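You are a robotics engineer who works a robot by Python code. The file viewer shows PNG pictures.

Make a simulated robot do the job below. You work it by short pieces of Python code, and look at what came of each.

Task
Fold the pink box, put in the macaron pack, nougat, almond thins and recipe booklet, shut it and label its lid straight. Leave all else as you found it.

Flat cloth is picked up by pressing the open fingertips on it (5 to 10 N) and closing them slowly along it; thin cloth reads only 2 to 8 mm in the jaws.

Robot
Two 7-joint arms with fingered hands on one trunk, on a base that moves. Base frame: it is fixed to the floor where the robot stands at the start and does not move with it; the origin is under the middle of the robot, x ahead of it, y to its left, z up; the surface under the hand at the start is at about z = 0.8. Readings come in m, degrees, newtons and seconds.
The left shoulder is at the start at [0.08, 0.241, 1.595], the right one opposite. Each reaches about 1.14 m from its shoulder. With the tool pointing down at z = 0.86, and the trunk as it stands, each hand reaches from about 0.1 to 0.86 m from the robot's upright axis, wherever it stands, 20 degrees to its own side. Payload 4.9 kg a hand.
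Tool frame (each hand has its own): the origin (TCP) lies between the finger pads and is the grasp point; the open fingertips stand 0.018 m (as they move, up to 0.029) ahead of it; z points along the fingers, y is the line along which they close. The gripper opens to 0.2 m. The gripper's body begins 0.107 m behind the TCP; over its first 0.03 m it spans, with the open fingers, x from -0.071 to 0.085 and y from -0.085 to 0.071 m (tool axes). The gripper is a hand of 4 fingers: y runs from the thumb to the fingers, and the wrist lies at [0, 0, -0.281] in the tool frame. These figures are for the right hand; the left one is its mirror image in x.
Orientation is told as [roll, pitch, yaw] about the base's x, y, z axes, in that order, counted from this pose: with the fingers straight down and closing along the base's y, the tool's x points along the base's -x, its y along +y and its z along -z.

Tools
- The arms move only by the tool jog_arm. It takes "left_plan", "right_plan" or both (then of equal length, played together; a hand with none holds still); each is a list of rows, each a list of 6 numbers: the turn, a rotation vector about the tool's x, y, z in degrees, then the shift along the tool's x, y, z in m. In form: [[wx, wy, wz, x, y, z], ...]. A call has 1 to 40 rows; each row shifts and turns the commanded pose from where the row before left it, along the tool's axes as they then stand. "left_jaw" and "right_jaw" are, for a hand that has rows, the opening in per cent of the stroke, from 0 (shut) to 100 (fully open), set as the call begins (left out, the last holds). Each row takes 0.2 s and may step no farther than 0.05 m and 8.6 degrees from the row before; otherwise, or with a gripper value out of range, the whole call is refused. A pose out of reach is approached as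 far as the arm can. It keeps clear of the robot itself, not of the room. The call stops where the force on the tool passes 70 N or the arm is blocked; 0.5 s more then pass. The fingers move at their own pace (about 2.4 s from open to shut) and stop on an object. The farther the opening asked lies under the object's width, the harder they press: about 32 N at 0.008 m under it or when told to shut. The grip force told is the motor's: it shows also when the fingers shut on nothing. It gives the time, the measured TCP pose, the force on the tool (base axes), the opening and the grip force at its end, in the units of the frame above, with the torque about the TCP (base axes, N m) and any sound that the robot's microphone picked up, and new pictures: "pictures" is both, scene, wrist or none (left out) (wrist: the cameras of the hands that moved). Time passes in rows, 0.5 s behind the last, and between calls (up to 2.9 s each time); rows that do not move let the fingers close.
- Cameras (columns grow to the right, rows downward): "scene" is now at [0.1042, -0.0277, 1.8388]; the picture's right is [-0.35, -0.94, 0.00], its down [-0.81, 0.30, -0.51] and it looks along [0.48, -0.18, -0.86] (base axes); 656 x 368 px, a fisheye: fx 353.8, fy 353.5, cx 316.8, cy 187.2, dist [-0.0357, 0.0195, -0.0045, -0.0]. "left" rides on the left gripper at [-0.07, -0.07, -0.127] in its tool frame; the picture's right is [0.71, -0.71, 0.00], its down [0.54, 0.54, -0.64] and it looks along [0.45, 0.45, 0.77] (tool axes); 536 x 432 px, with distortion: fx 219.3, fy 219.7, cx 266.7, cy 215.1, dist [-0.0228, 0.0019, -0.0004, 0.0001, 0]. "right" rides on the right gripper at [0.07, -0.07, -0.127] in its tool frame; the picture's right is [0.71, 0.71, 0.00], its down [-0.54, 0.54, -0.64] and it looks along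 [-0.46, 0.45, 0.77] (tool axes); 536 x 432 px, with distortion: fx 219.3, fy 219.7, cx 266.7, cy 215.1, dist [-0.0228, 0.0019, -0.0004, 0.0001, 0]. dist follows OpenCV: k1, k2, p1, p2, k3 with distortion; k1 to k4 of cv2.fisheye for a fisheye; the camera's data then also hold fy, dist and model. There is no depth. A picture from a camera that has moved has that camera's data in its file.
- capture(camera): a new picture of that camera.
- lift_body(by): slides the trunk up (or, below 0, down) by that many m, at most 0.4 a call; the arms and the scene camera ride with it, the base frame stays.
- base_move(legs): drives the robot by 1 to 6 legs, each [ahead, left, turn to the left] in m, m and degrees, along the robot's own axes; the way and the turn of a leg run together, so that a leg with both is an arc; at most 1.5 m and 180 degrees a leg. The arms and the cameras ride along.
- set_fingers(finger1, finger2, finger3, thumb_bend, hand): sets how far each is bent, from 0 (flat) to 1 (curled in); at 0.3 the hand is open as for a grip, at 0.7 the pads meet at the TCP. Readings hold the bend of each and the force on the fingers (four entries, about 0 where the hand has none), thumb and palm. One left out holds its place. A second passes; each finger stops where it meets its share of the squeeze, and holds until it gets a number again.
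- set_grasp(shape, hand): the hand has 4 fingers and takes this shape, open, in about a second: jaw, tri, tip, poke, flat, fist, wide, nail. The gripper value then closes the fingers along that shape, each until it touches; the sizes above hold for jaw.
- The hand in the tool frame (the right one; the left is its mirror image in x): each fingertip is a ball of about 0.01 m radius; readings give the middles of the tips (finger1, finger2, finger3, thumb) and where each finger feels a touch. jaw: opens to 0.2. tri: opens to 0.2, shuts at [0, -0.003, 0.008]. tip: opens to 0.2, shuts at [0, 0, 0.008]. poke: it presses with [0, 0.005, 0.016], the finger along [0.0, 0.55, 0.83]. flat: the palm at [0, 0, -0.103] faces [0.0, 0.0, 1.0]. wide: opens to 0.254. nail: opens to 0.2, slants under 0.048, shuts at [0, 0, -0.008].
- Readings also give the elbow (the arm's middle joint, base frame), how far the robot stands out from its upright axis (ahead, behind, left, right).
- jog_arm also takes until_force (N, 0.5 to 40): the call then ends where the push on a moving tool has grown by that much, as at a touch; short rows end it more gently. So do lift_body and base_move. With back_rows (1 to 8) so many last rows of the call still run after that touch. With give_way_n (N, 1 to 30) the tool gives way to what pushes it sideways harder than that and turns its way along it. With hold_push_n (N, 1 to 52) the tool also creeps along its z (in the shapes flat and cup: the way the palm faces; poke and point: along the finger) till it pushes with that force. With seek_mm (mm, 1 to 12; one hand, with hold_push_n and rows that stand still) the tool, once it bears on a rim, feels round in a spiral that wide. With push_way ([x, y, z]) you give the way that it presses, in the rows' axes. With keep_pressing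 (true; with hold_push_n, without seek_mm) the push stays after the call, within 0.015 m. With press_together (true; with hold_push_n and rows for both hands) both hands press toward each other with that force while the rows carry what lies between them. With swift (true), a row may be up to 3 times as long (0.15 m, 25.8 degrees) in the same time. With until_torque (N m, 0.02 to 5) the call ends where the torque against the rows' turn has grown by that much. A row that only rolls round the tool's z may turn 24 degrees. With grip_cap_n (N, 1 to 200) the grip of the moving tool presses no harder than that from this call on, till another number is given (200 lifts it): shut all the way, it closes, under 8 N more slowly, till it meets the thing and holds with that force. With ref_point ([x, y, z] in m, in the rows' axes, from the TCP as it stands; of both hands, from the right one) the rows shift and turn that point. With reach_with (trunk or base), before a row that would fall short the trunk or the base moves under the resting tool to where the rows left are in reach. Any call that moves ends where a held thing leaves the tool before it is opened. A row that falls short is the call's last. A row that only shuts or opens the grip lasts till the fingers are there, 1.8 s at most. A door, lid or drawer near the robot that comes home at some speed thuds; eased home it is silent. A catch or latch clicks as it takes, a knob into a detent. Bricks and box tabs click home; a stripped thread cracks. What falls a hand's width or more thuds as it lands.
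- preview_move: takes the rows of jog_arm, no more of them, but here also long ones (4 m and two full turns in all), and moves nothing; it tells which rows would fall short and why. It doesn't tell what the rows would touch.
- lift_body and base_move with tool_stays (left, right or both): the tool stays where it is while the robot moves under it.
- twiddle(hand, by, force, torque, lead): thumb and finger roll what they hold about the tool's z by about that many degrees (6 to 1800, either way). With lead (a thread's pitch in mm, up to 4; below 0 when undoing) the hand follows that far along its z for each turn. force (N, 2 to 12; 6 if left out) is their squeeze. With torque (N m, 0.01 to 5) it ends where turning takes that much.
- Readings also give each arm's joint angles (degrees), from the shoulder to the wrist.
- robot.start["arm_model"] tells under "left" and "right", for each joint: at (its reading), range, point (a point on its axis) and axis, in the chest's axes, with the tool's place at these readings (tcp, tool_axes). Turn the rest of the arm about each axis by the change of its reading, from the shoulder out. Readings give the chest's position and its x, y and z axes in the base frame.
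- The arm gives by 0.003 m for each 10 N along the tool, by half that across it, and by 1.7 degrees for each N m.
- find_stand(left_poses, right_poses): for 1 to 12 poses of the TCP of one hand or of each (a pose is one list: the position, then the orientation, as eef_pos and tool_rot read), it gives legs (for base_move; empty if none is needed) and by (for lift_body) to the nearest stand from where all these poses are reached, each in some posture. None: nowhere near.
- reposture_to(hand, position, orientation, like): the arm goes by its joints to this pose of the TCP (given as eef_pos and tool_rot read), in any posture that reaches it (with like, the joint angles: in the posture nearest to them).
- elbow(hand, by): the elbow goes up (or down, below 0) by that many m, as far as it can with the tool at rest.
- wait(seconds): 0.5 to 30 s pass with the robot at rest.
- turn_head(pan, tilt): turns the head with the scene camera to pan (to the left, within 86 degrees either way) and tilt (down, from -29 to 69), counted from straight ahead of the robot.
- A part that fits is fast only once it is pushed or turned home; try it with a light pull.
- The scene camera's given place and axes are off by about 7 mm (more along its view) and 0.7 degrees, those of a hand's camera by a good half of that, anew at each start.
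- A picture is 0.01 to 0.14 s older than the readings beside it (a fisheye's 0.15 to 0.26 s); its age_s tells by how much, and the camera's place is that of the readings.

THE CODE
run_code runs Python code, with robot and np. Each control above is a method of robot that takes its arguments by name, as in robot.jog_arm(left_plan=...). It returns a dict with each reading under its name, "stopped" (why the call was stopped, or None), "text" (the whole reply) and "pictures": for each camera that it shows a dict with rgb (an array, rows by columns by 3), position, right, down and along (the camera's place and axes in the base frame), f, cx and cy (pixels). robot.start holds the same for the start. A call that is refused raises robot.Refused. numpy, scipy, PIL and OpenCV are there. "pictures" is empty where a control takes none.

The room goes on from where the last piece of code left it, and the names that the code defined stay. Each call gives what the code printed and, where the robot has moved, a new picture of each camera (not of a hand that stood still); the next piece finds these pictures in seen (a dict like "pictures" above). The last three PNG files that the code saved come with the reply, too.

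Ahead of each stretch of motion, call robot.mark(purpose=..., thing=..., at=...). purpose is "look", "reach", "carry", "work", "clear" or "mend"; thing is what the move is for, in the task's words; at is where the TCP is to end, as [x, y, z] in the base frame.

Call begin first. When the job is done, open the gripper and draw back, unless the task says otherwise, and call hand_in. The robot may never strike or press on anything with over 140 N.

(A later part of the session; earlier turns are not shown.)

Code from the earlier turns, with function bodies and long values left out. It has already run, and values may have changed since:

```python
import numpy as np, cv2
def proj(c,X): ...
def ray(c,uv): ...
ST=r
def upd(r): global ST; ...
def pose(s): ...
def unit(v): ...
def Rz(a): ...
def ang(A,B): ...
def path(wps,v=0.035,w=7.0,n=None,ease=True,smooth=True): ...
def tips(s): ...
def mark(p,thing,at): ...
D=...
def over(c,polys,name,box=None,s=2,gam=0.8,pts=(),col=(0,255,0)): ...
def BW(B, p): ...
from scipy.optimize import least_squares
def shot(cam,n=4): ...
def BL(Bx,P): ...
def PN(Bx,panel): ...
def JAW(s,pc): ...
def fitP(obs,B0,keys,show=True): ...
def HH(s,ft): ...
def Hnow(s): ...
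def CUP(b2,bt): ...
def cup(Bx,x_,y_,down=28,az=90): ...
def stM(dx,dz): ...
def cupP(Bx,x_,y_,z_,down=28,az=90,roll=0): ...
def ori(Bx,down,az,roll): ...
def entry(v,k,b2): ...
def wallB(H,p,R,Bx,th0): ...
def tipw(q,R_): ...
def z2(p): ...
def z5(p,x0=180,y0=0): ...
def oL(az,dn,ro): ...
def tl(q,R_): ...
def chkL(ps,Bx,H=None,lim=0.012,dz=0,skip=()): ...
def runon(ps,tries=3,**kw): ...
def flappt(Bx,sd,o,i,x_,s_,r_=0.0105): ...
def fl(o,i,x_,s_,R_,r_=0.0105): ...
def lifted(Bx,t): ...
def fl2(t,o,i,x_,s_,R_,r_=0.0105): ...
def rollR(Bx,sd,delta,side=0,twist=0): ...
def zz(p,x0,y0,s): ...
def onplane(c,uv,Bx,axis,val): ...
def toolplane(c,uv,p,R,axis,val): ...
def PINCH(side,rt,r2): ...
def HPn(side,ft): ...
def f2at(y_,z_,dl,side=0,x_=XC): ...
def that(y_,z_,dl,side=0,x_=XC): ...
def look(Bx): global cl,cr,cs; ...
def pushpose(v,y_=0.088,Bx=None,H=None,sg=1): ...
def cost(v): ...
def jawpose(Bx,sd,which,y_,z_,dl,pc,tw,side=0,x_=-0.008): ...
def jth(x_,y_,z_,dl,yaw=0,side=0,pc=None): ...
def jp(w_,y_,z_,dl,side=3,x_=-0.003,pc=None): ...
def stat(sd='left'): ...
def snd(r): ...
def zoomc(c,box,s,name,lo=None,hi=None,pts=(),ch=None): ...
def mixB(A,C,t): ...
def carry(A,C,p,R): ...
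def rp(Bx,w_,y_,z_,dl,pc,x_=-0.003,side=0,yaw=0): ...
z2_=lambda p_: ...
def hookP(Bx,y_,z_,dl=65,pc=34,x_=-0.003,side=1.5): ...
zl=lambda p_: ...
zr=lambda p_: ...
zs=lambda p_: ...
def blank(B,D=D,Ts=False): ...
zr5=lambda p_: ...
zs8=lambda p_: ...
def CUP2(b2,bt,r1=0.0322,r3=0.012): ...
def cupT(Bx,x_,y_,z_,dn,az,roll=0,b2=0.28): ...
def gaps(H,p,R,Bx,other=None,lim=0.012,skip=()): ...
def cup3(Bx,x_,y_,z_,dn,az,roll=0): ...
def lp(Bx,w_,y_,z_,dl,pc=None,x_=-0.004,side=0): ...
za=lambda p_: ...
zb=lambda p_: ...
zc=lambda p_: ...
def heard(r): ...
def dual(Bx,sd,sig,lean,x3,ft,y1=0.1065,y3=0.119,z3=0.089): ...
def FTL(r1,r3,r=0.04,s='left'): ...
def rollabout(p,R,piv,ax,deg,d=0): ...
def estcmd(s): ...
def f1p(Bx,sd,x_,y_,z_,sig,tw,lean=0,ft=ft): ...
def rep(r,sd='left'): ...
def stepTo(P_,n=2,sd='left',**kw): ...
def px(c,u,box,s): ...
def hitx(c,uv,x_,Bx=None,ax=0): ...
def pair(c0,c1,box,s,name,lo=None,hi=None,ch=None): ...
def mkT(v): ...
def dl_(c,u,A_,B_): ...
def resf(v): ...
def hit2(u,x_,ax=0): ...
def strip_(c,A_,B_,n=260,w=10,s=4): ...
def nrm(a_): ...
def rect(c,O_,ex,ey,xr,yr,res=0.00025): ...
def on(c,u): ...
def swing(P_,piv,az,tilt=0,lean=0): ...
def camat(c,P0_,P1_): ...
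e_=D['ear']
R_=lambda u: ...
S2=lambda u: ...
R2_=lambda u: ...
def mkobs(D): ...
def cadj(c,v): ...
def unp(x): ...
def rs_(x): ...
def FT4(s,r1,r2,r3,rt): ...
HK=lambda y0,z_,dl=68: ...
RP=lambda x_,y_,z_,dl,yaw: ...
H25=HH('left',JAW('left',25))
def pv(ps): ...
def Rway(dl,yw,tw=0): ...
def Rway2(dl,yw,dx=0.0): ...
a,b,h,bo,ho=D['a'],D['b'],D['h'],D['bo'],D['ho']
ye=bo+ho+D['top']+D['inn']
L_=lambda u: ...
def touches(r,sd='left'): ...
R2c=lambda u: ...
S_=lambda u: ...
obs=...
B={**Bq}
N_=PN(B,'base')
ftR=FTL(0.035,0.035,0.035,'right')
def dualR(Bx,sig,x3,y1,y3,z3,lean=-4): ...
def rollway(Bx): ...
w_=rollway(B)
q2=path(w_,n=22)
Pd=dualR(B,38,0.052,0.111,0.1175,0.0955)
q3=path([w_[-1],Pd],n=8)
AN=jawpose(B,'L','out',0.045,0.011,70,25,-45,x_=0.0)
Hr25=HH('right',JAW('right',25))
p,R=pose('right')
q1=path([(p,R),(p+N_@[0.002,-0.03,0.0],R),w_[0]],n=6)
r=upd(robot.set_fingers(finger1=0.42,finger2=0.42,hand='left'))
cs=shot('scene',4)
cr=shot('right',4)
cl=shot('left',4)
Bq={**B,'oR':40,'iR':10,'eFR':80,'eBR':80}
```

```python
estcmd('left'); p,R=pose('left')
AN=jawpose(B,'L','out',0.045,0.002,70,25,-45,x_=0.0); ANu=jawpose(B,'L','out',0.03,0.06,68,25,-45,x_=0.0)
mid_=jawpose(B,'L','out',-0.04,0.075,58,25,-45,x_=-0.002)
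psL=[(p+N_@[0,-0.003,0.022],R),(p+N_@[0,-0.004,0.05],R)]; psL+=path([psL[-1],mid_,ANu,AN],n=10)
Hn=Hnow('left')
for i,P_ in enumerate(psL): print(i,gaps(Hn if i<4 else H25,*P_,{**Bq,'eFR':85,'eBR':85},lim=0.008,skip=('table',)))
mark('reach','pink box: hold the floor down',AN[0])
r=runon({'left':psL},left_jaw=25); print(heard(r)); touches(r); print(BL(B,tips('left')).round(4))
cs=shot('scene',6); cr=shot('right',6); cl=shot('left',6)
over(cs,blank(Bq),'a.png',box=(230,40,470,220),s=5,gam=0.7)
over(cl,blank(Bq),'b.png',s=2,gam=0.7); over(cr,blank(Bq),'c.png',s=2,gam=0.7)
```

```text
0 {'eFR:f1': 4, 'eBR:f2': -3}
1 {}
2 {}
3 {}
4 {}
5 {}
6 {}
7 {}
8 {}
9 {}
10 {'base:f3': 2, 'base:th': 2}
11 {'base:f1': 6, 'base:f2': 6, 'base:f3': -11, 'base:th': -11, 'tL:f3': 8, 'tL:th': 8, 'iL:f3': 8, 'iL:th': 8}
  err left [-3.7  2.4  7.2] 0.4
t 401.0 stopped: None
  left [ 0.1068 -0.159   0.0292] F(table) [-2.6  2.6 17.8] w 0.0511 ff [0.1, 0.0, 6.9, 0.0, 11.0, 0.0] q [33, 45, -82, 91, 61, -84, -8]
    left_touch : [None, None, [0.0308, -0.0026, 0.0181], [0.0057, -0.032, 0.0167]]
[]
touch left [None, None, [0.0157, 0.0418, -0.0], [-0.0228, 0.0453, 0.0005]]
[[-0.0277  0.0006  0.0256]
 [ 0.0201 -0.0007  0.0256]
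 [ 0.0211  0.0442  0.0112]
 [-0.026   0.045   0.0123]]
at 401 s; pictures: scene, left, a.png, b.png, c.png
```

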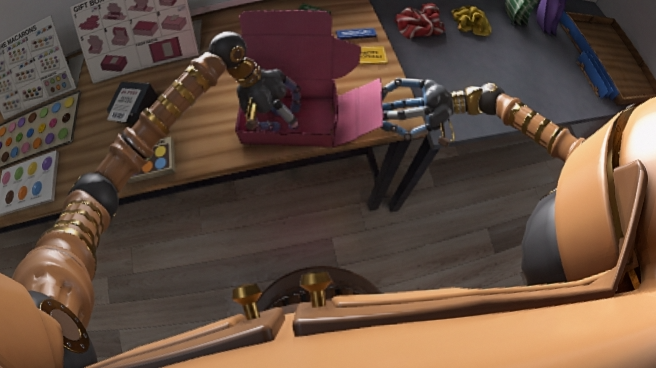

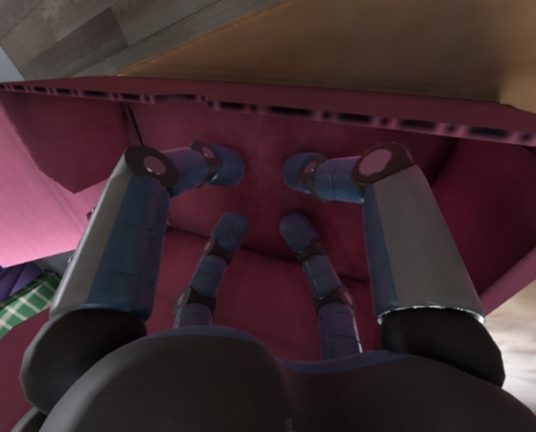

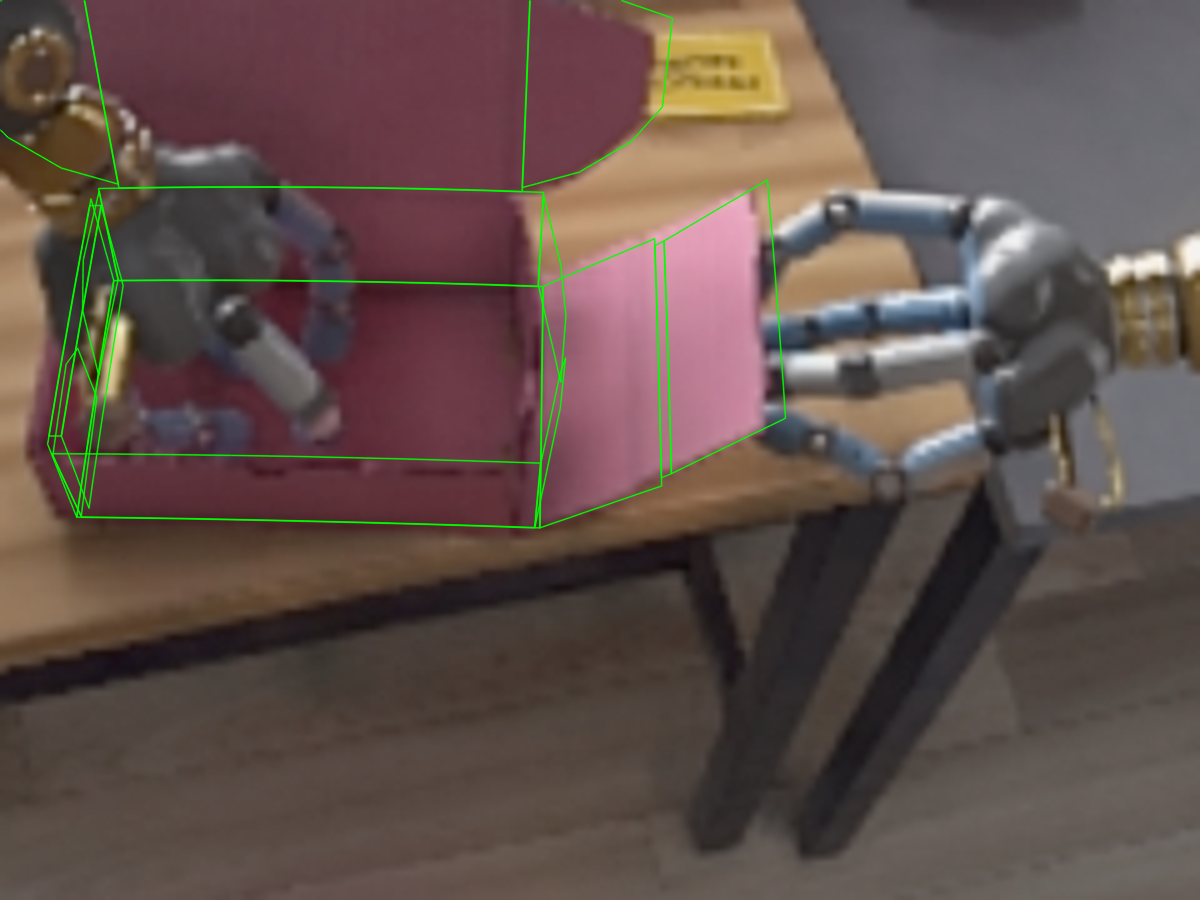

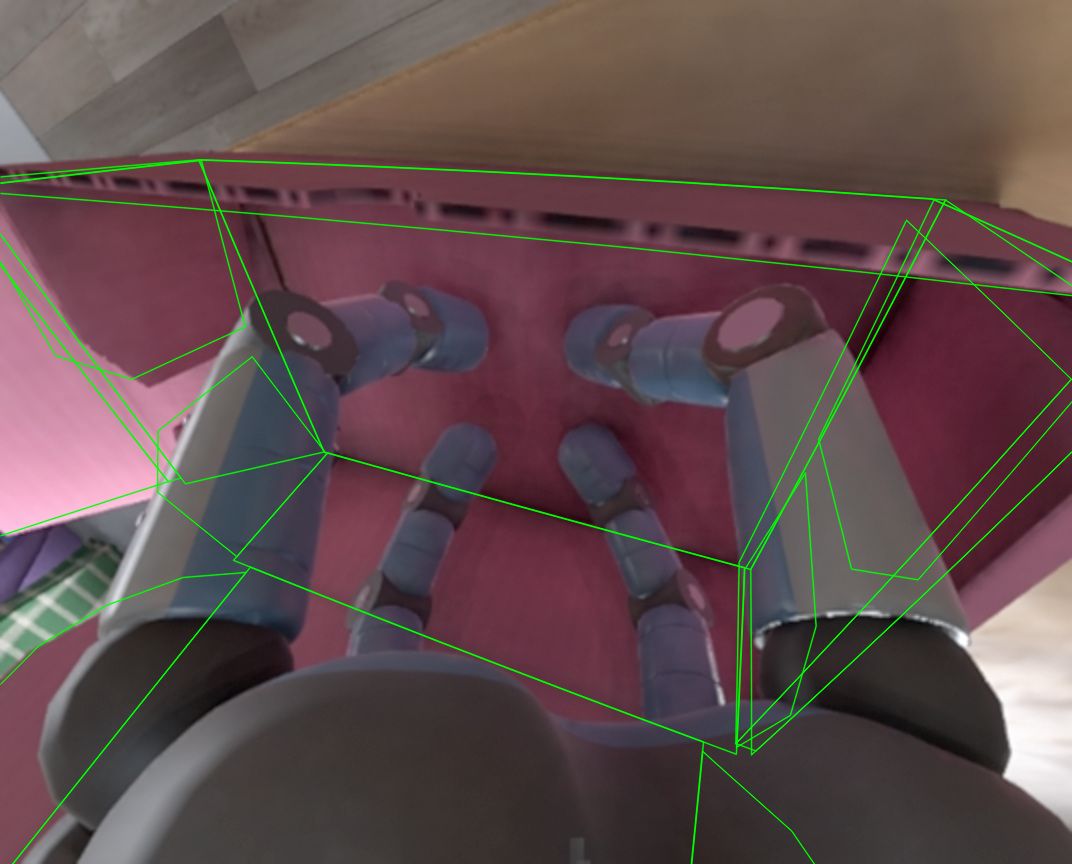

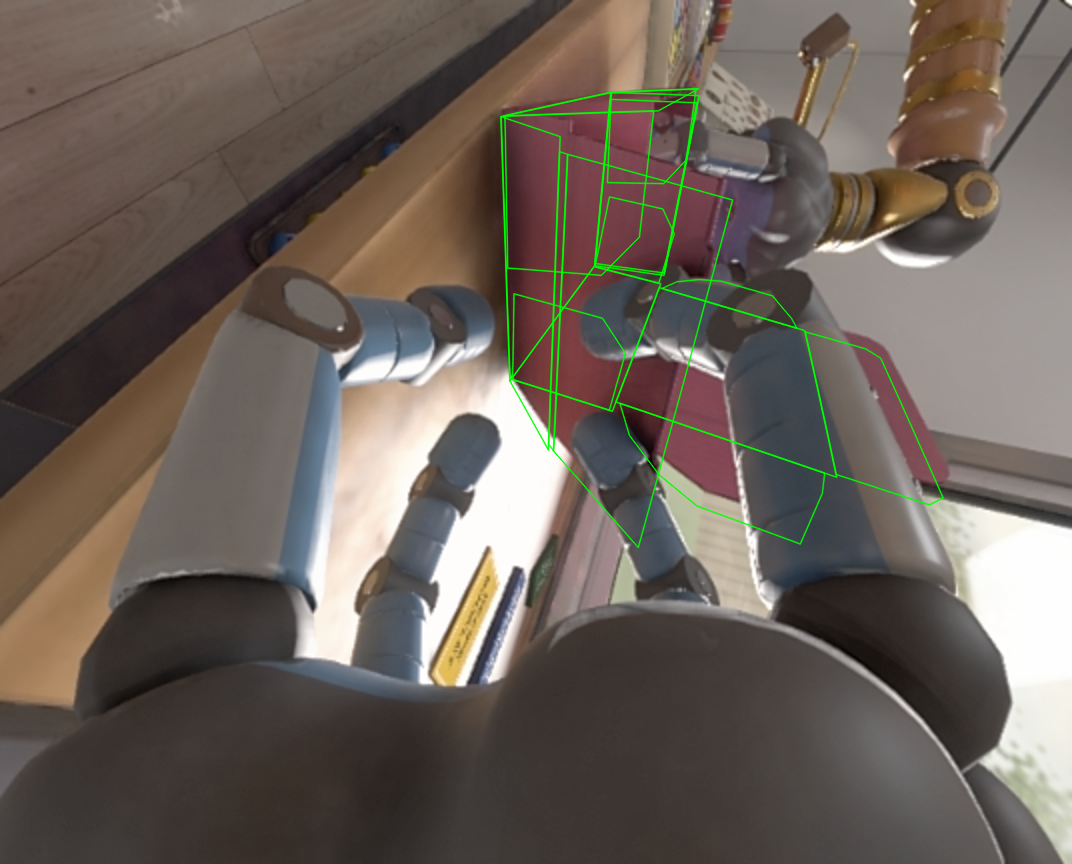

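```python
over(cs,[],'a.png',box=(225,65,395,160),s=8,gam=0.7)
over(cl,[],'b.png',box=(0,50,536,330),s=2.7,gam=0.55)
over(cr,[],'c.png',box=(230,30,400,240),s=5,gam=0.6)
```

```text
at 401 s; pictures: a.png, b.png, c.png
```

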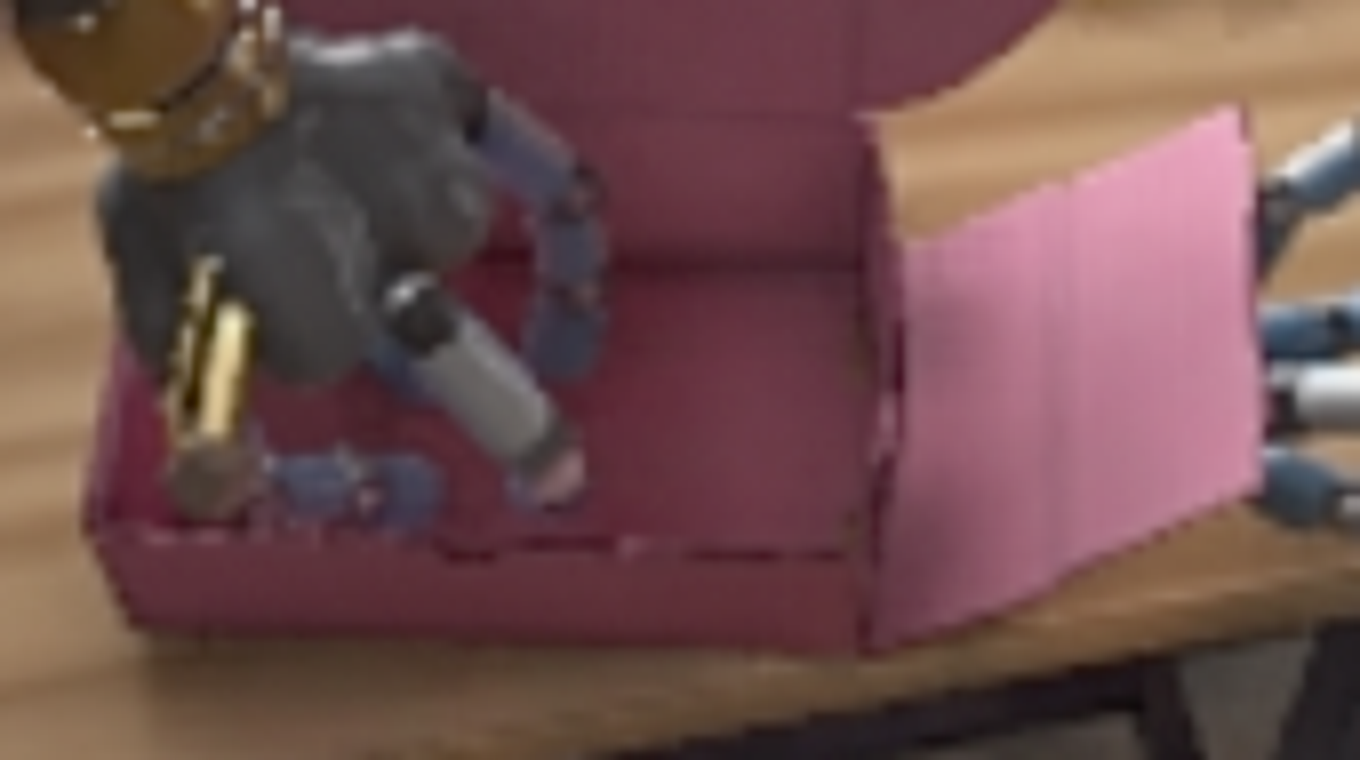

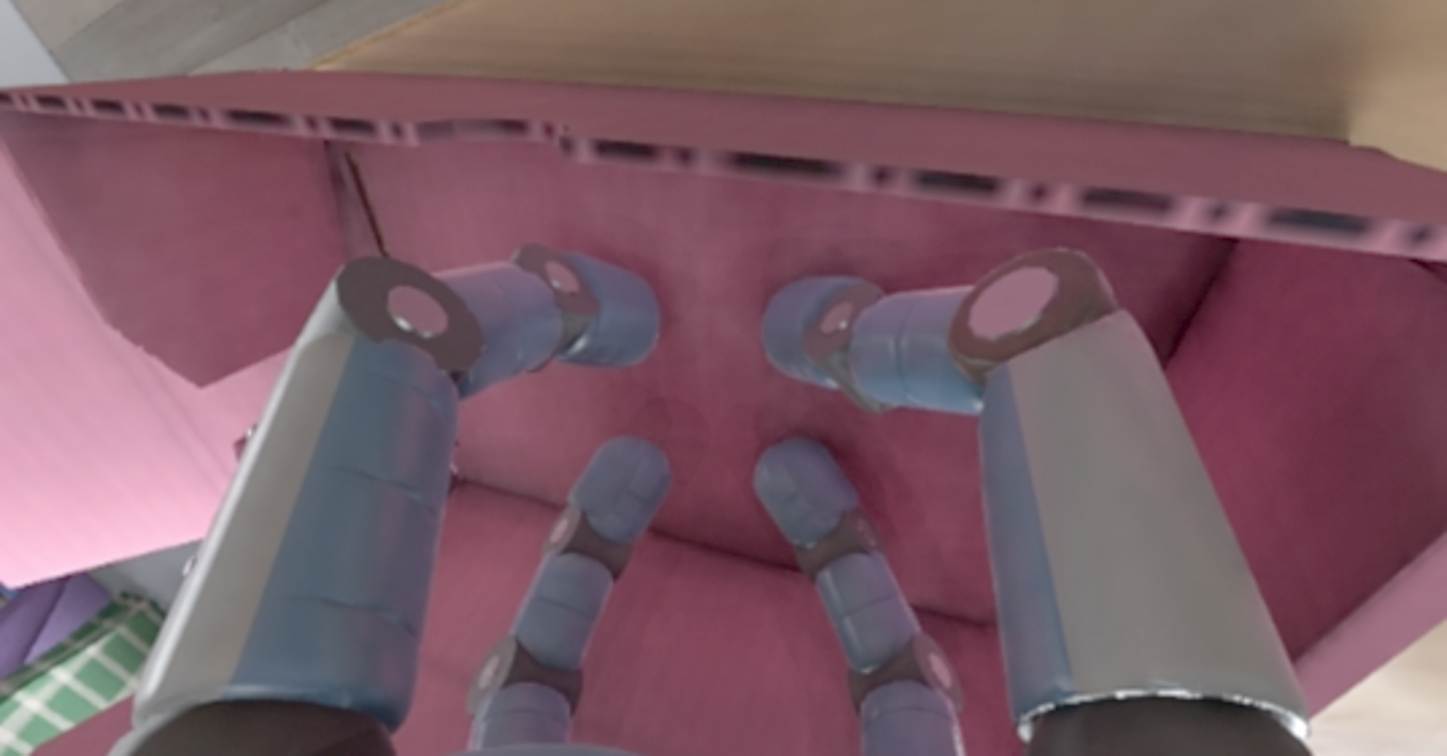

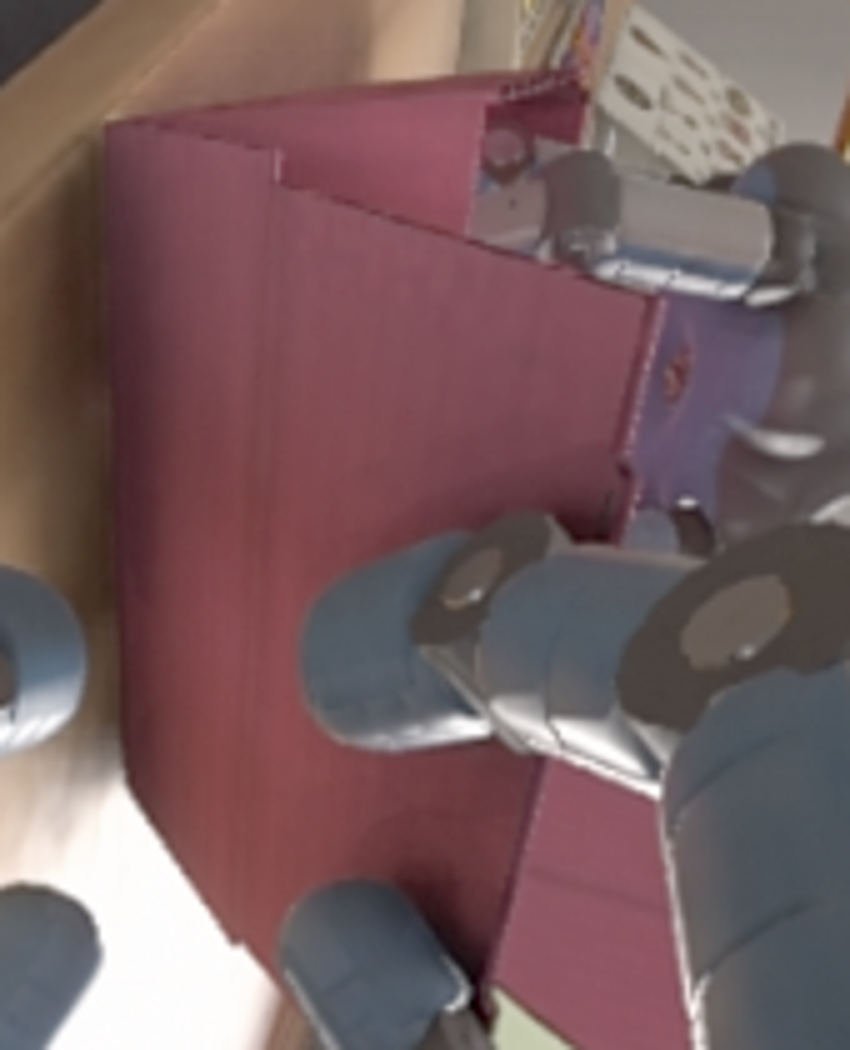

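```python
def fitC(obs,B0,keys,sp=0.0025,sr=0.006,show=True):
    cams=[]; 
    for o in obs:
        if not any(o[0] is c for c in cams): cams.append(o[0])
    def rs(x):
        T=blank({**B0,**dict(zip(keys,x))},D,True)[1]; n_=len(keys); C=[cadj(c,x[n_+6*i:n_+6*i+6]) for i,c in enumerate(cams)]; o=[]
        for c0,k,q,uv in obs:
            c=C[[c0 is c_ for c_ in cams].index(True)]; q=np.array(q,float); M=T[k]; w_=1 if c['f']>300 else 0.6
            pt=lambda q:M[:3,:len(q)]@q+M[:3,3]
            if q.ndim==1: o+=list((proj(c,pt(q))-uv)*w_)
            else: o.append(unit(np.cross(pt(q[0])-c['position'],pt(q[1])-c['position']))@ray(c,uv)[0]*c['f']*w_)
        for i in range(len(cams)): v=x[n_+6*i:n_+6*i+6]; o+=list(v[:3]/sp)+list(v[3:]/sr)
        return np.array(o)
    s=least_squares(rs,[B0.get(k,0.) for k in keys]+[0]*6*len(cams),x_scale=[0.01 if k in ('x','y','z') else 3 for k in keys]+[0.01]*6*len(cams),loss='soft_l1')
    if show: print('res',s.fun[:-6*len(cams)].round(1),{k:round(float(v),4) for k,v in zip(keys,s.x)},[((s.x[len(keys)+6*i:][:3]@N_)*1000).round(1).tolist() for i in range(len(cams))])
    return {**B0,**dict(zip(keys,map(float,s.x)))}
S_=lambda u:px(cs,u,(225,65,395,160),8); L_=lambda u:px(cl,u,(0,50,536,330),2.7); R_=lambda u:px(cr,u,(230,30,400,240),5); hb=D['hb']
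obs=[(cs,'base',(-a,bo),S_((130,625))),(cs,'base',(-a,-bo),S_((865,655))),(cs,'F',(-a-h,-b),S_((875,555))),(cs,'B',(a+hb,-b),S_((875,118))),(cs,'iR',(-0.073,-ye),S_((1260,490))),(cs,'iR',(0.073,-ye),S_((1240,103))),(cs,'F',(-a-h,b),S_((92,535))),
 (cl,'base',(-a-.001,b),L_((1350,143))),(cl,'base',((-a-.001,b),(-a-.001,0)),L_((400,72))),(cl,'base',((a-.001,b),(a-.001,0)),L_((480,487))),(cl,'base',((a-.001,b),(a-.001,0)),L_((990,626))),(cl,'base',((-.05,bo-.008),(.05,bo-.008)),L_((1230,243))),(cl,'base',((-.05,bo-.008),(.05,bo-.008)),L_((1168,365))),
 (cl,'base',((-.05,-bo+.004),(.05,-bo+.004)),L_((352,165))),(cl,'eFR',(-a-h+.02,-(b+e_)),L_((200,386))),(cl,'F',((-a-h,b),(-a-h,0)),L_((1400,228))),(cl,'F',((-a-h,b),(-a-h,0)),L_((60,103))),
 (cr,'base',(-a,-bo),R_((107,125))),(cr,'base',(a,-bo),R_((128,785))),(cr,'oR',(-a,-(bo+ho)),R_((277,150))),(cr,'oR',(a,-(bo+ho)),R_((233,943))),(cr,'iR',(-0.073,-ye),R_((660,297))),(cr,'F',(-a-h,-b),R_((488,100)))]
B=fitC(obs,{**B,'y':B['y']+0.012,'oR':36,'iR':10,'eFR':83,'eBR':83},['x','y','yaw','F','B','oR','iR','eFR']); B['eBR']=B['eFR']; N_=PN(B,'base')
print(BL(B,tips('right')).round(4),BL(B,tips('left')).round(4))
```

```text
res [-0.1  0.3  0.3 -0.1 -1.2  0.5  0.8  0.   0.2 -1.   0.4  0.1 -0.7 -0.1
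 -1.2 -0.9  0.2 -0.7  0.3  2.4  1.6 -1.8  0.3 -0.8  0.4 -0.1  0.3  0.1
 -0.3 -0.4 -0.2  1.1  0.1 -0.4  0.1  0.1  0.4 -0.9] {'x': 0.1062, 'y': -0.1747, 'yaw': -15.4487, 'F': 84.4303, 'B': 84.1354, 'oR': 42.5548, 'iR': 3.8662, 'eFR': 84.4702} [[-0.1, 0.1, 0.7], [0.2, -1.3, -0.3], [-0.1, 1.1, 2.0]]
[[-0.0201 -0.2369  0.085 ]
 [ 0.0284 -0.2365  0.0846]
 [ 0.0298 -0.2539  0.0382]
 [-0.0202 -0.255   0.0383]] [[-0.0267 -0.0103  0.0256]
 [ 0.0211 -0.0109  0.0256]
 [ 0.0214  0.0339  0.0112]
 [-0.0257  0.0341  0.0123]]
at 401 s; pictures: none, as the robot has not moved
```

```python
w_=rollway(B); w_[0]=pose('right')
q2=path(w_,n=24)
k=13; print([BL(B,P_[0]+np.array(ftR)@P_[1].T)[[0,2],1:].round(3).tolist() for P_ in q2[k-2:k]])
mark('work','pink box: right side wall',q2[-1][0])
r=runon({'right':q2[:k]}); print(heard(r)); touches(r,'right'); print(BL(B,tips('right')).round(4),ST['left_force'])
cs=shot('scene',4); cr=shot('right',4); cl=shot('left',4)
Bq={**B,'oR':90,'iR':80,'eFR':90,'eBR':90}
over(cs,blank(Bq),'a.png',box=(200,20,440,180),s=5,gam=0.7)
over(cl,blank(Bq),'b.png',s=2,gam=0.7); over(cr,blank(Bq),'c.png',s=2,gam=0.7)
```

```text
[[[-0.098, 0.095], [-0.133, 0.061]], [[-0.096, 0.093], [-0.133, 0.06]]]
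  err right [-0.4 -0.1  0.4] 0.3
t 404.2 stopped: None
  right [ 0.0741 -0.29    0.0868] F(table) [-1.7 -2.2  4.2] w 0.0501 ff [3.1, 0.6, 2.1, 0.0, 0.0, 0.1] q [52, 94, -136, 112, 123, -8, -12]
    left_touch : [None, None, [0.0318, -0.0077, 0.0196], [0.0061, -0.0343, 0.019]]
    right_touch : [[0.033, -0.0057, 0.0188], [-0.0058, 0.0339, 0.02], [-0.0341, 0.0047, 0.0199], None]
[]
touch right [[-0.0277, -0.0928, 0.0813], [0.0278, -0.0915, 0.0808], [0.0272, -0.1223, 0.0542], None]
[[-0.0248 -0.0956  0.0928]
 [ 0.0249 -0.0956  0.0936]
 [ 0.0257 -0.1331  0.0596]
 [-0.0255 -0.134   0.0606]] [-1.8, -3.3, 19.6]
at 404 s; pictures: scene, right, a.png, b.png, c.png
```

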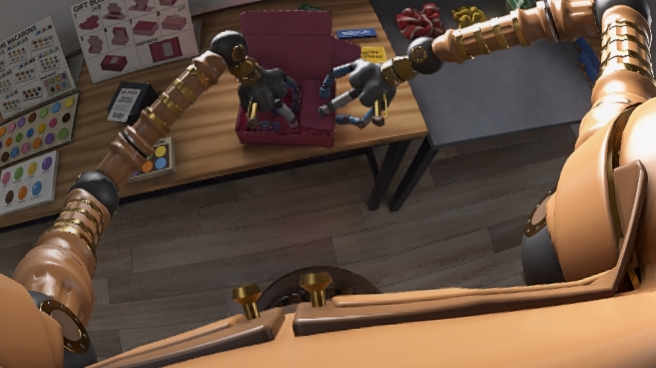

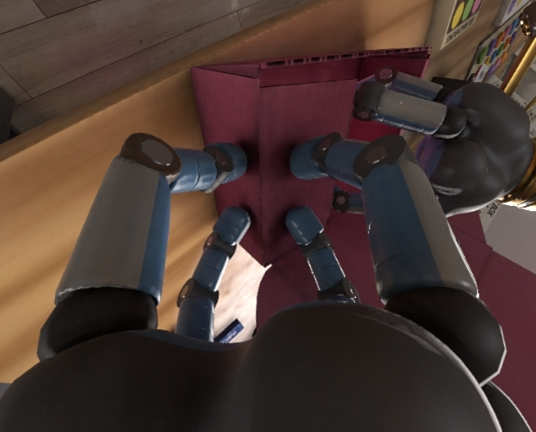

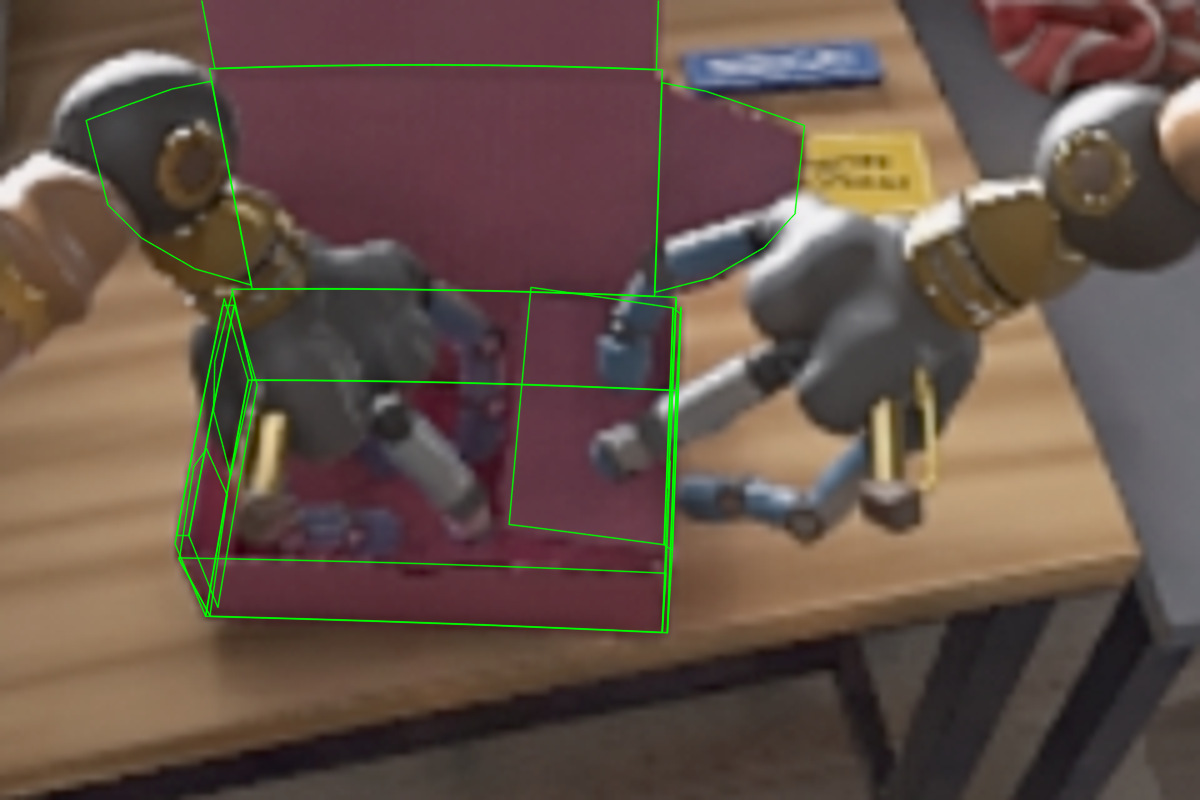

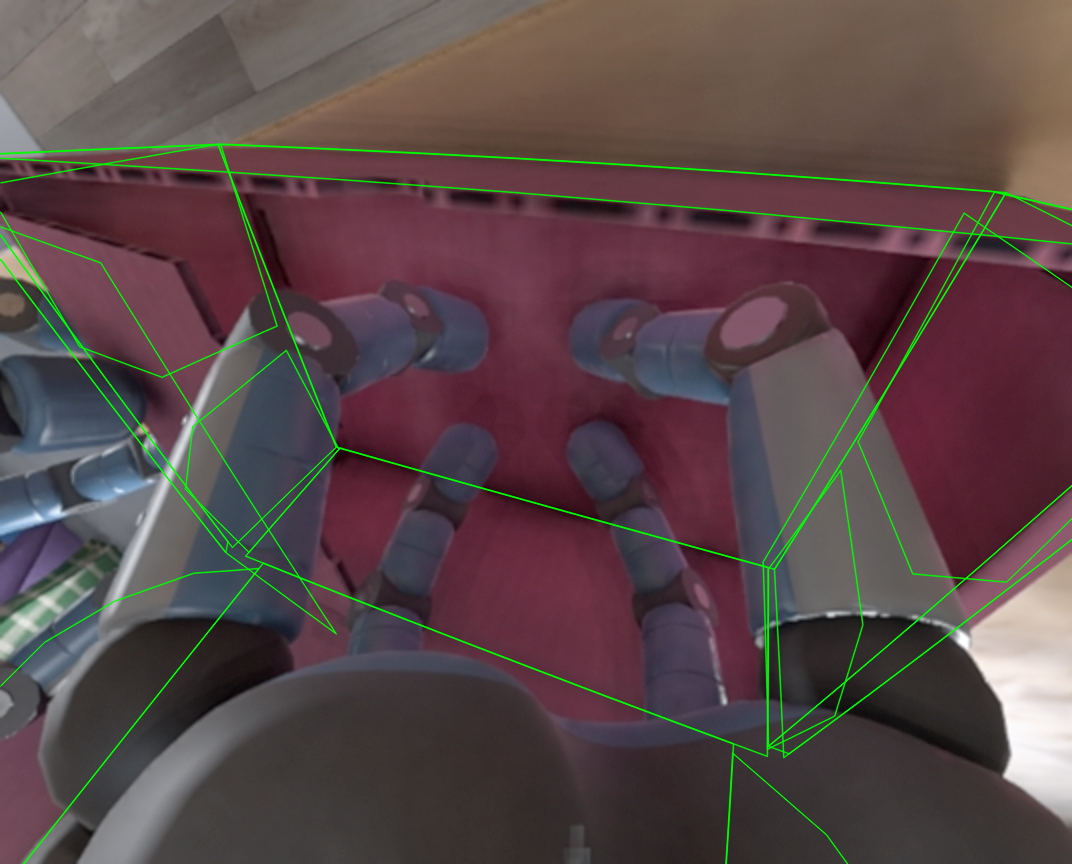

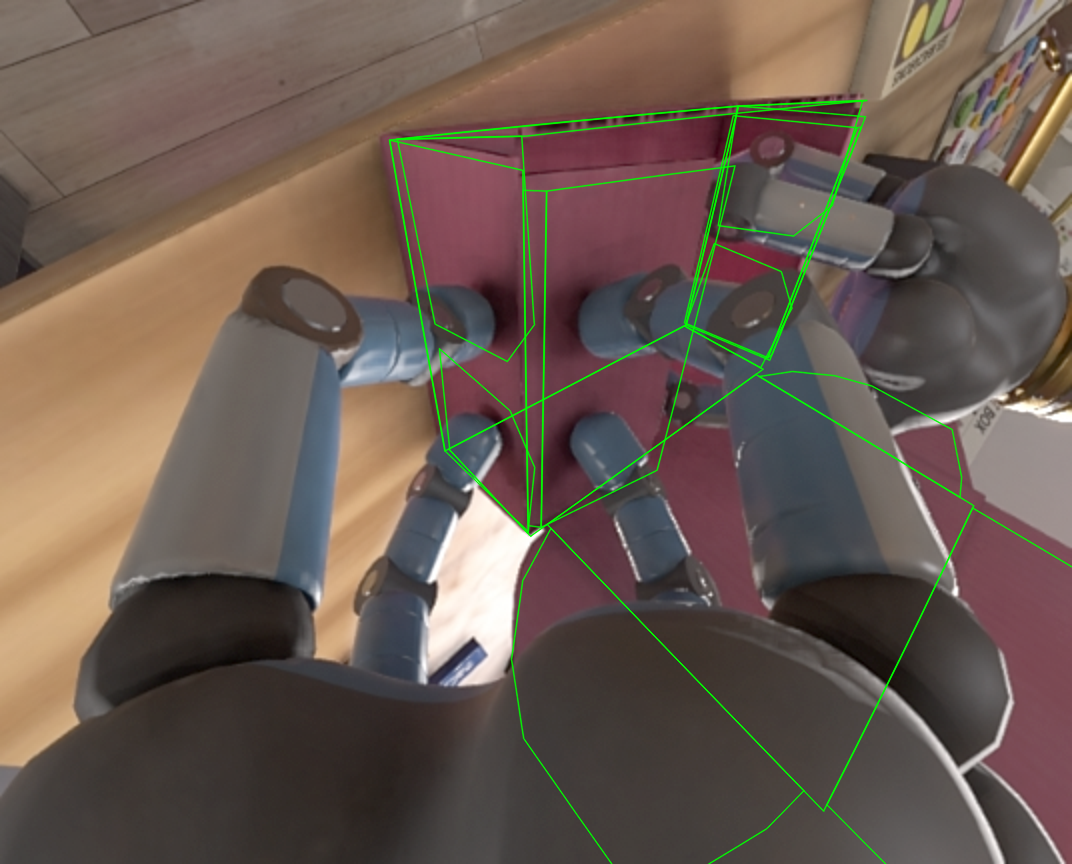

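```python
P35=dualR(B,35,0.054,0.109,0.1155,0.0915); pivc=P35[0]+P35[1]@np.array(ftR[0]); print(BL(B,pivc))
seq=[((-38,15,-3),(-0.014,0.016,-0.004)),((-34,11,-3),(-0.009,0.009,-0.003)),((-31,5,-2),(-0.005,0.004,-0.002)),((-27,-1,-1),(-0.002,0.002,-0.002)),((-22,-6,0),(0,0.001,-0.002)),((-15,-8,0),(0,0,-0.002)),((-8,-8,0),(0,0,-0.002))]
q3=[]
for (az,ti,le),d_ in seq:
    P_,Q=swing(P35,pivc,az,ti,le); q3.append((P_[0]+N_@np.array(d_),P_[1]))
Pc=dualR(B,40,0.050,0.109,0.1155,0.0955); q3.append(Pc)
qq=q2[k:]+q3
print(ang(q2[-1][1],q3[0][1]))
for i,P_ in enumerate(qq): print(i,BL(B,P_[0]+np.array(ftR)@P_[1].T).round(3).tolist(),gaps(Hr25,*P_,{**B,'oR':90,'iR':180,'eFR':90,'eBR':90},(Hnow('left'),*pose('left')),lim=0.005,skip=('iR','eFR','eBR')))
print(pv({'right':qq}))
```

```text
[-0.0028 -0.109   0.0512]
19.955721923106072
0 [[-0.025, -0.093, 0.089], [0.025, -0.093, 0.09], [0.025, -0.133, 0.06], [-0.025, -0.133, 0.059]] {'oR:f3': -4, 'oR:th': -4}
1 [[-0.025, -0.091, 0.085], [0.024, -0.092, 0.087], [0.025, -0.133, 0.06], [-0.025, -0.133, 0.058]] {'oR:f3': -4, 'oR:th': -4}
2 [[-0.026, -0.09, 0.081], [0.024, -0.09, 0.084], [0.025, -0.133, 0.059], [-0.025, -0.133, 0.057]] {'oR:f3': -4, 'oR:th': -4}
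3 [[-0.026, -0.088, 0.077], [0.023, -0.088, 0.08], [0.025, -0.133, 0.059], [-0.025, -0.133, 0.056]] {'oR:f3': -4, 'oR:th': -4}
4 [[-0.026, -0.087, 0.073], [0.023, -0.087, 0.077], [0.025, -0.133, 0.058], [-0.025, -0.133, 0.054]] {'oR:f3': -4, 'oR:th': -4}
5 [[-0.026, -0.086, 0.068], [0.023, -0.086, 0.073], [0.025, -0.133, 0.058], [-0.025, -0.133, 0.053]] {'oR:f3': -4, 'oR:th': -4}
6 [[-0.026, -0.085, 0.063], [0.023, -0.085, 0.069], [0.025, -0.133, 0.057], [-0.025, -0.133, 0.051]] {'oR:f3': -4, 'oR:th': -4}
7 [[-0.026, -0.084, 0.057], [0.023, -0.084, 0.065], [0.024, -0.133, 0.056], [-0.024, -0.133, 0.048]] {'oR:f3': -4, 'oR:th': -4, 'tR:f3': 5}
8 [[-0.025, -0.084, 0.051], [0.024, -0.084, 0.06], [0.024, -0.133, 0.054], [-0.024, -0.133, 0.046]] {'oR:f3': -4, 'oR:th': -4, 'tR:f3': 4}
9 [[-0.025, -0.084, 0.046], [0.024, -0.084, 0.056], [0.024, -0.133, 0.053], [-0.024, -0.133, 0.043]] {'oR:f3': -4, 'oR:th': -4, 'tR:f3': 4}
10 [[-0.025, -0.084, 0.044], [0.024, -0.084, 0.054], [0.024, -0.133, 0.052], [-0.024, -0.133, 0.042]] {'oR:f3': -4, 'oR:th': -4, 'tR:f3': 4}
11 [[-0.017, -0.093, 0.047], [0.032, -0.09, 0.056], [0.031, -0.137, 0.072], [-0.017, -0.14, 0.062]] {'oR:f3': 0, 'oR:th': 3, 'tR:f3': 0, 'tR:th': 3, 'hand:palm': -16}
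12 [[-0.012, -0.1, 0.048], [0.036, -0.093, 0.06], [0.038, -0.14, 0.077], [-0.01, -0.146, 0.065]] {'oR:f3': 3, 'tR:f3': 3, 'hand:palm': -15}
13 [[-0.008, -0.105, 0.049], [0.038, -0.095, 0.065], [0.041, -0.14, 0.085], [-0.005, -0.15, 0.069]] {'oR:f3': 5, 'tR:f3': 5, 'hand:palm': -13}
14 [[-0.005, -0.107, 0.049], [0.038, -0.093, 0.069], [0.043, -0.138, 0.091], [-0.001, -0.151, 0.071]] {'oR:f1': 4, 'hand:palm': -8}
15 [[-0.003, -0.108, 0.049], [0.037, -0.09, 0.072], [0.043, -0.134, 0.095], [0.003, -0.152, 0.072]] {'oR:f1': 3, 'hand:f2': 5, 'hand:palm': -3}
16 [[-0.003, -0.109, 0.049], [0.034, -0.086, 0.074], [0.044, -0.128, 0.097], [0.008, -0.151, 0.073]] {'F:f1': 1, 'oR:f1': 2}
17 [[-0.003, -0.109, 0.049], [0.031, -0.082, 0.074], [0.046, -0.122, 0.097], [0.013, -0.15, 0.073]] {'F:f1': -1, 'oR:f1': 2}
18 [[-0.003, -0.109, 0.05], [0.028, -0.077, 0.073], [0.05, -0.116, 0.096], [0.019, -0.147, 0.073]] {'F:f1': 0, 'oR:f1': 2, 'tR:f1': 3}
every row is in reach
at 404 s; pictures: scene
```

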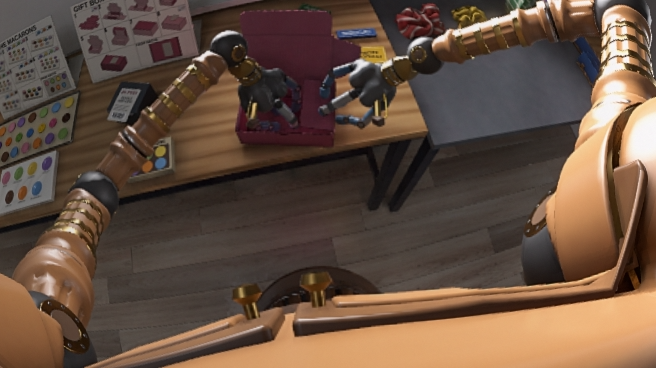

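```python
def f1R(x_,y_,z_,sig,tw,dl):
    R_=rollR(B,'R',dl,sig)@Rz(tw); return (BW(B,[x_,y_,z_])-R_@np.array(ftR[0]),R_)
twc=dual(B,'R',40,-4,0.05,ftR,y1=0.109,y3=0.1155,z3=0.0955)[1]; print(twc)
q3=[f1R(*v_) for v_ in [(-0.022,-0.090,0.045,18,44,88),(-0.018,-0.097,0.047,25,42,88),(-0.013,-0.103,0.049,31,38,88),(-0.009,-0.106,0.051,37,33,89),(-0.006,-0.108,0.052,41,27,90),(-0.004,-0.109,0.052,43,20,91),(-0.003,-0.109,0.051,42,12,92),(-0.003,-0.109,0.0505,41,6,93)]]+[Pc]
qq=q2[k:]+q3
for i,P_ in enumerate(qq[9:]): print(i,BL(B,P_[0]+np.array(ftR)@P_[1].T).round(3).tolist(),gaps(Hr25,*P_,{**B,'oR':90,'iR':180,'eFR':90,'eBR':90},(Hnow('left'),*pose('left')),lim=0.008,skip=('iR','eFR','eBR')))
print(pv({'right':qq}))
```

```text
5.341046102596151
0 [[-0.025, -0.084, 0.046], [0.024, -0.084, 0.056], [0.024, -0.133, 0.053], [-0.024, -0.133, 0.043]] {'oR:f3': -4, 'oR:th': -4, 'tR:f3': 4}
1 [[-0.025, -0.084, 0.044], [0.024, -0.084, 0.054], [0.024, -0.133, 0.052], [-0.024, -0.133, 0.042]] {'oR:f3': -4, 'oR:th': -4, 'tR:f3': 4}
2 [[-0.022, -0.09, 0.045], [0.025, -0.089, 0.06], [0.026, -0.139, 0.059], [-0.021, -0.139, 0.044]] {'oR:f3': 2, 'oR:th': 2, 'tR:f3': 7}
3 [[-0.018, -0.097, 0.047], [0.027, -0.094, 0.068], [0.03, -0.144, 0.068], [-0.015, -0.146, 0.047]] {'oR:f3': 7}
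4 [[-0.013, -0.103, 0.049], [0.029, -0.097, 0.074], [0.035, -0.146, 0.076], [-0.007, -0.152, 0.051]] {'F:f1': 8, 'tR:f2': 8}
5 [[-0.009, -0.106, 0.051], [0.03, -0.096, 0.08], [0.038, -0.144, 0.086], [-0.0, -0.154, 0.057]] {'F:f1': 4, 'oR:f1': 5, 'tR:f1': 8}
6 [[-0.006, -0.108, 0.052], [0.03, -0.093, 0.083], [0.041, -0.14, 0.093], [0.006, -0.155, 0.062]] {'F:f1': 1, 'oR:f1': 3, 'tR:f1': 6}
7 [[-0.004, -0.109, 0.052], [0.029, -0.088, 0.082], [0.044, -0.133, 0.097], [0.011, -0.154, 0.067]] {'F:f1': -1, 'oR:f1': 2, 'tR:f1': 6}
8 [[-0.003, -0.109, 0.051], [0.028, -0.082, 0.078], [0.048, -0.124, 0.097], [0.016, -0.15, 0.07]] {'F:f1': -1, 'oR:f1': 2, 'oR:f3': 7, 'tR:f1': 4, 'tR:f3': 7}
9 [[-0.003, -0.109, 0.05], [0.027, -0.078, 0.075], [0.049, -0.116, 0.096], [0.019, -0.147, 0.072]] {'F:f1': -1, 'oR:f1': 2, 'oR:f3': 8, 'tR:f1': 2, 'tR:f3': 6}
10 [[-0.003, -0.109, 0.05], [0.028, -0.077, 0.073], [0.05, -0.116, 0.096], [0.019, -0.147, 0.073]] {'F:f1': 0, 'oR:f1': 2, 'oR:f3': 7, 'tR:f1': 3, 'tR:f3': 5}
every row is in reach
at 404 s; pictures: scene
```

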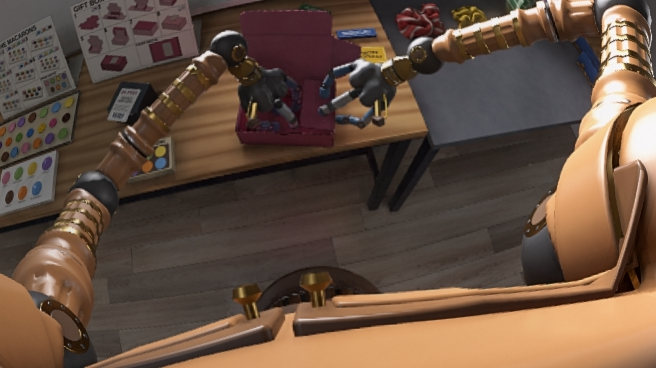

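```python
sh=lambda P_,d_:(P_[0]+N_@np.array(d_,float),P_[1])
q3=[sh(P_,[0.004*min(1,(i+1)/4),0,0]) for i,P_ in enumerate(q3)]; qq=q2[k:]+q3
mark('work','pink box: right wall tabs',qq[-1][0])
r=runon({'right':qq}); print(heard(r)); touches(r,'right'); print(BL(B,tips('right')).round(4),ST['left_force'],np.array(r['right_force'])@N_)
cs=shot('scene',4); cr=shot('right',8); cl=shot('left',8)
Bq={**B,'oR':90,'iR':180,'eFR':90,'eBR':90}
over(cs,blank(Bq),'a.png',box=(200,20,440,180),s=5,gam=0.7)
over(cl,[],'b.png',box=(0,50,260,300),s=4,gam=0.6); over(cr,[],'c.png',box=(200,0,536,300),s=3.5,gam=0.6)
```

```text
err right [-1.6  6.3  0.2] 1.0
t 411.9 stopped: None
  right [ 0.0964 -0.282   0.0832] F(table) [ 3.1  9.4 -1.6] w 0.0491 ff [9.5, 0.0, 0.1, 0.0, 0.0, 0.1] q [43, 66, -120, 122, 16, -94, 22]
    left_touch : [None, None, [0.0322, -0.0044, 0.0195], [0.0058, -0.0355, 0.019]]
    right_touch : [[0.0299, -0.003, 0.0126], None, None, None]
[]
touch right [[0.0041, -0.107, 0.0503], None, None, None]
[[ 0.0004 -0.0999  0.0545]
 [ 0.0278 -0.0711  0.074 ]
 [ 0.0506 -0.1088  0.0951]
 [ 0.0201 -0.1421  0.073 ]] [-2.2, -3.2, 20.2] [ 0.5076  9.9349 -1.6   ]
at 412 s; pictures: scene, right, a.png, b.png, c.png
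```

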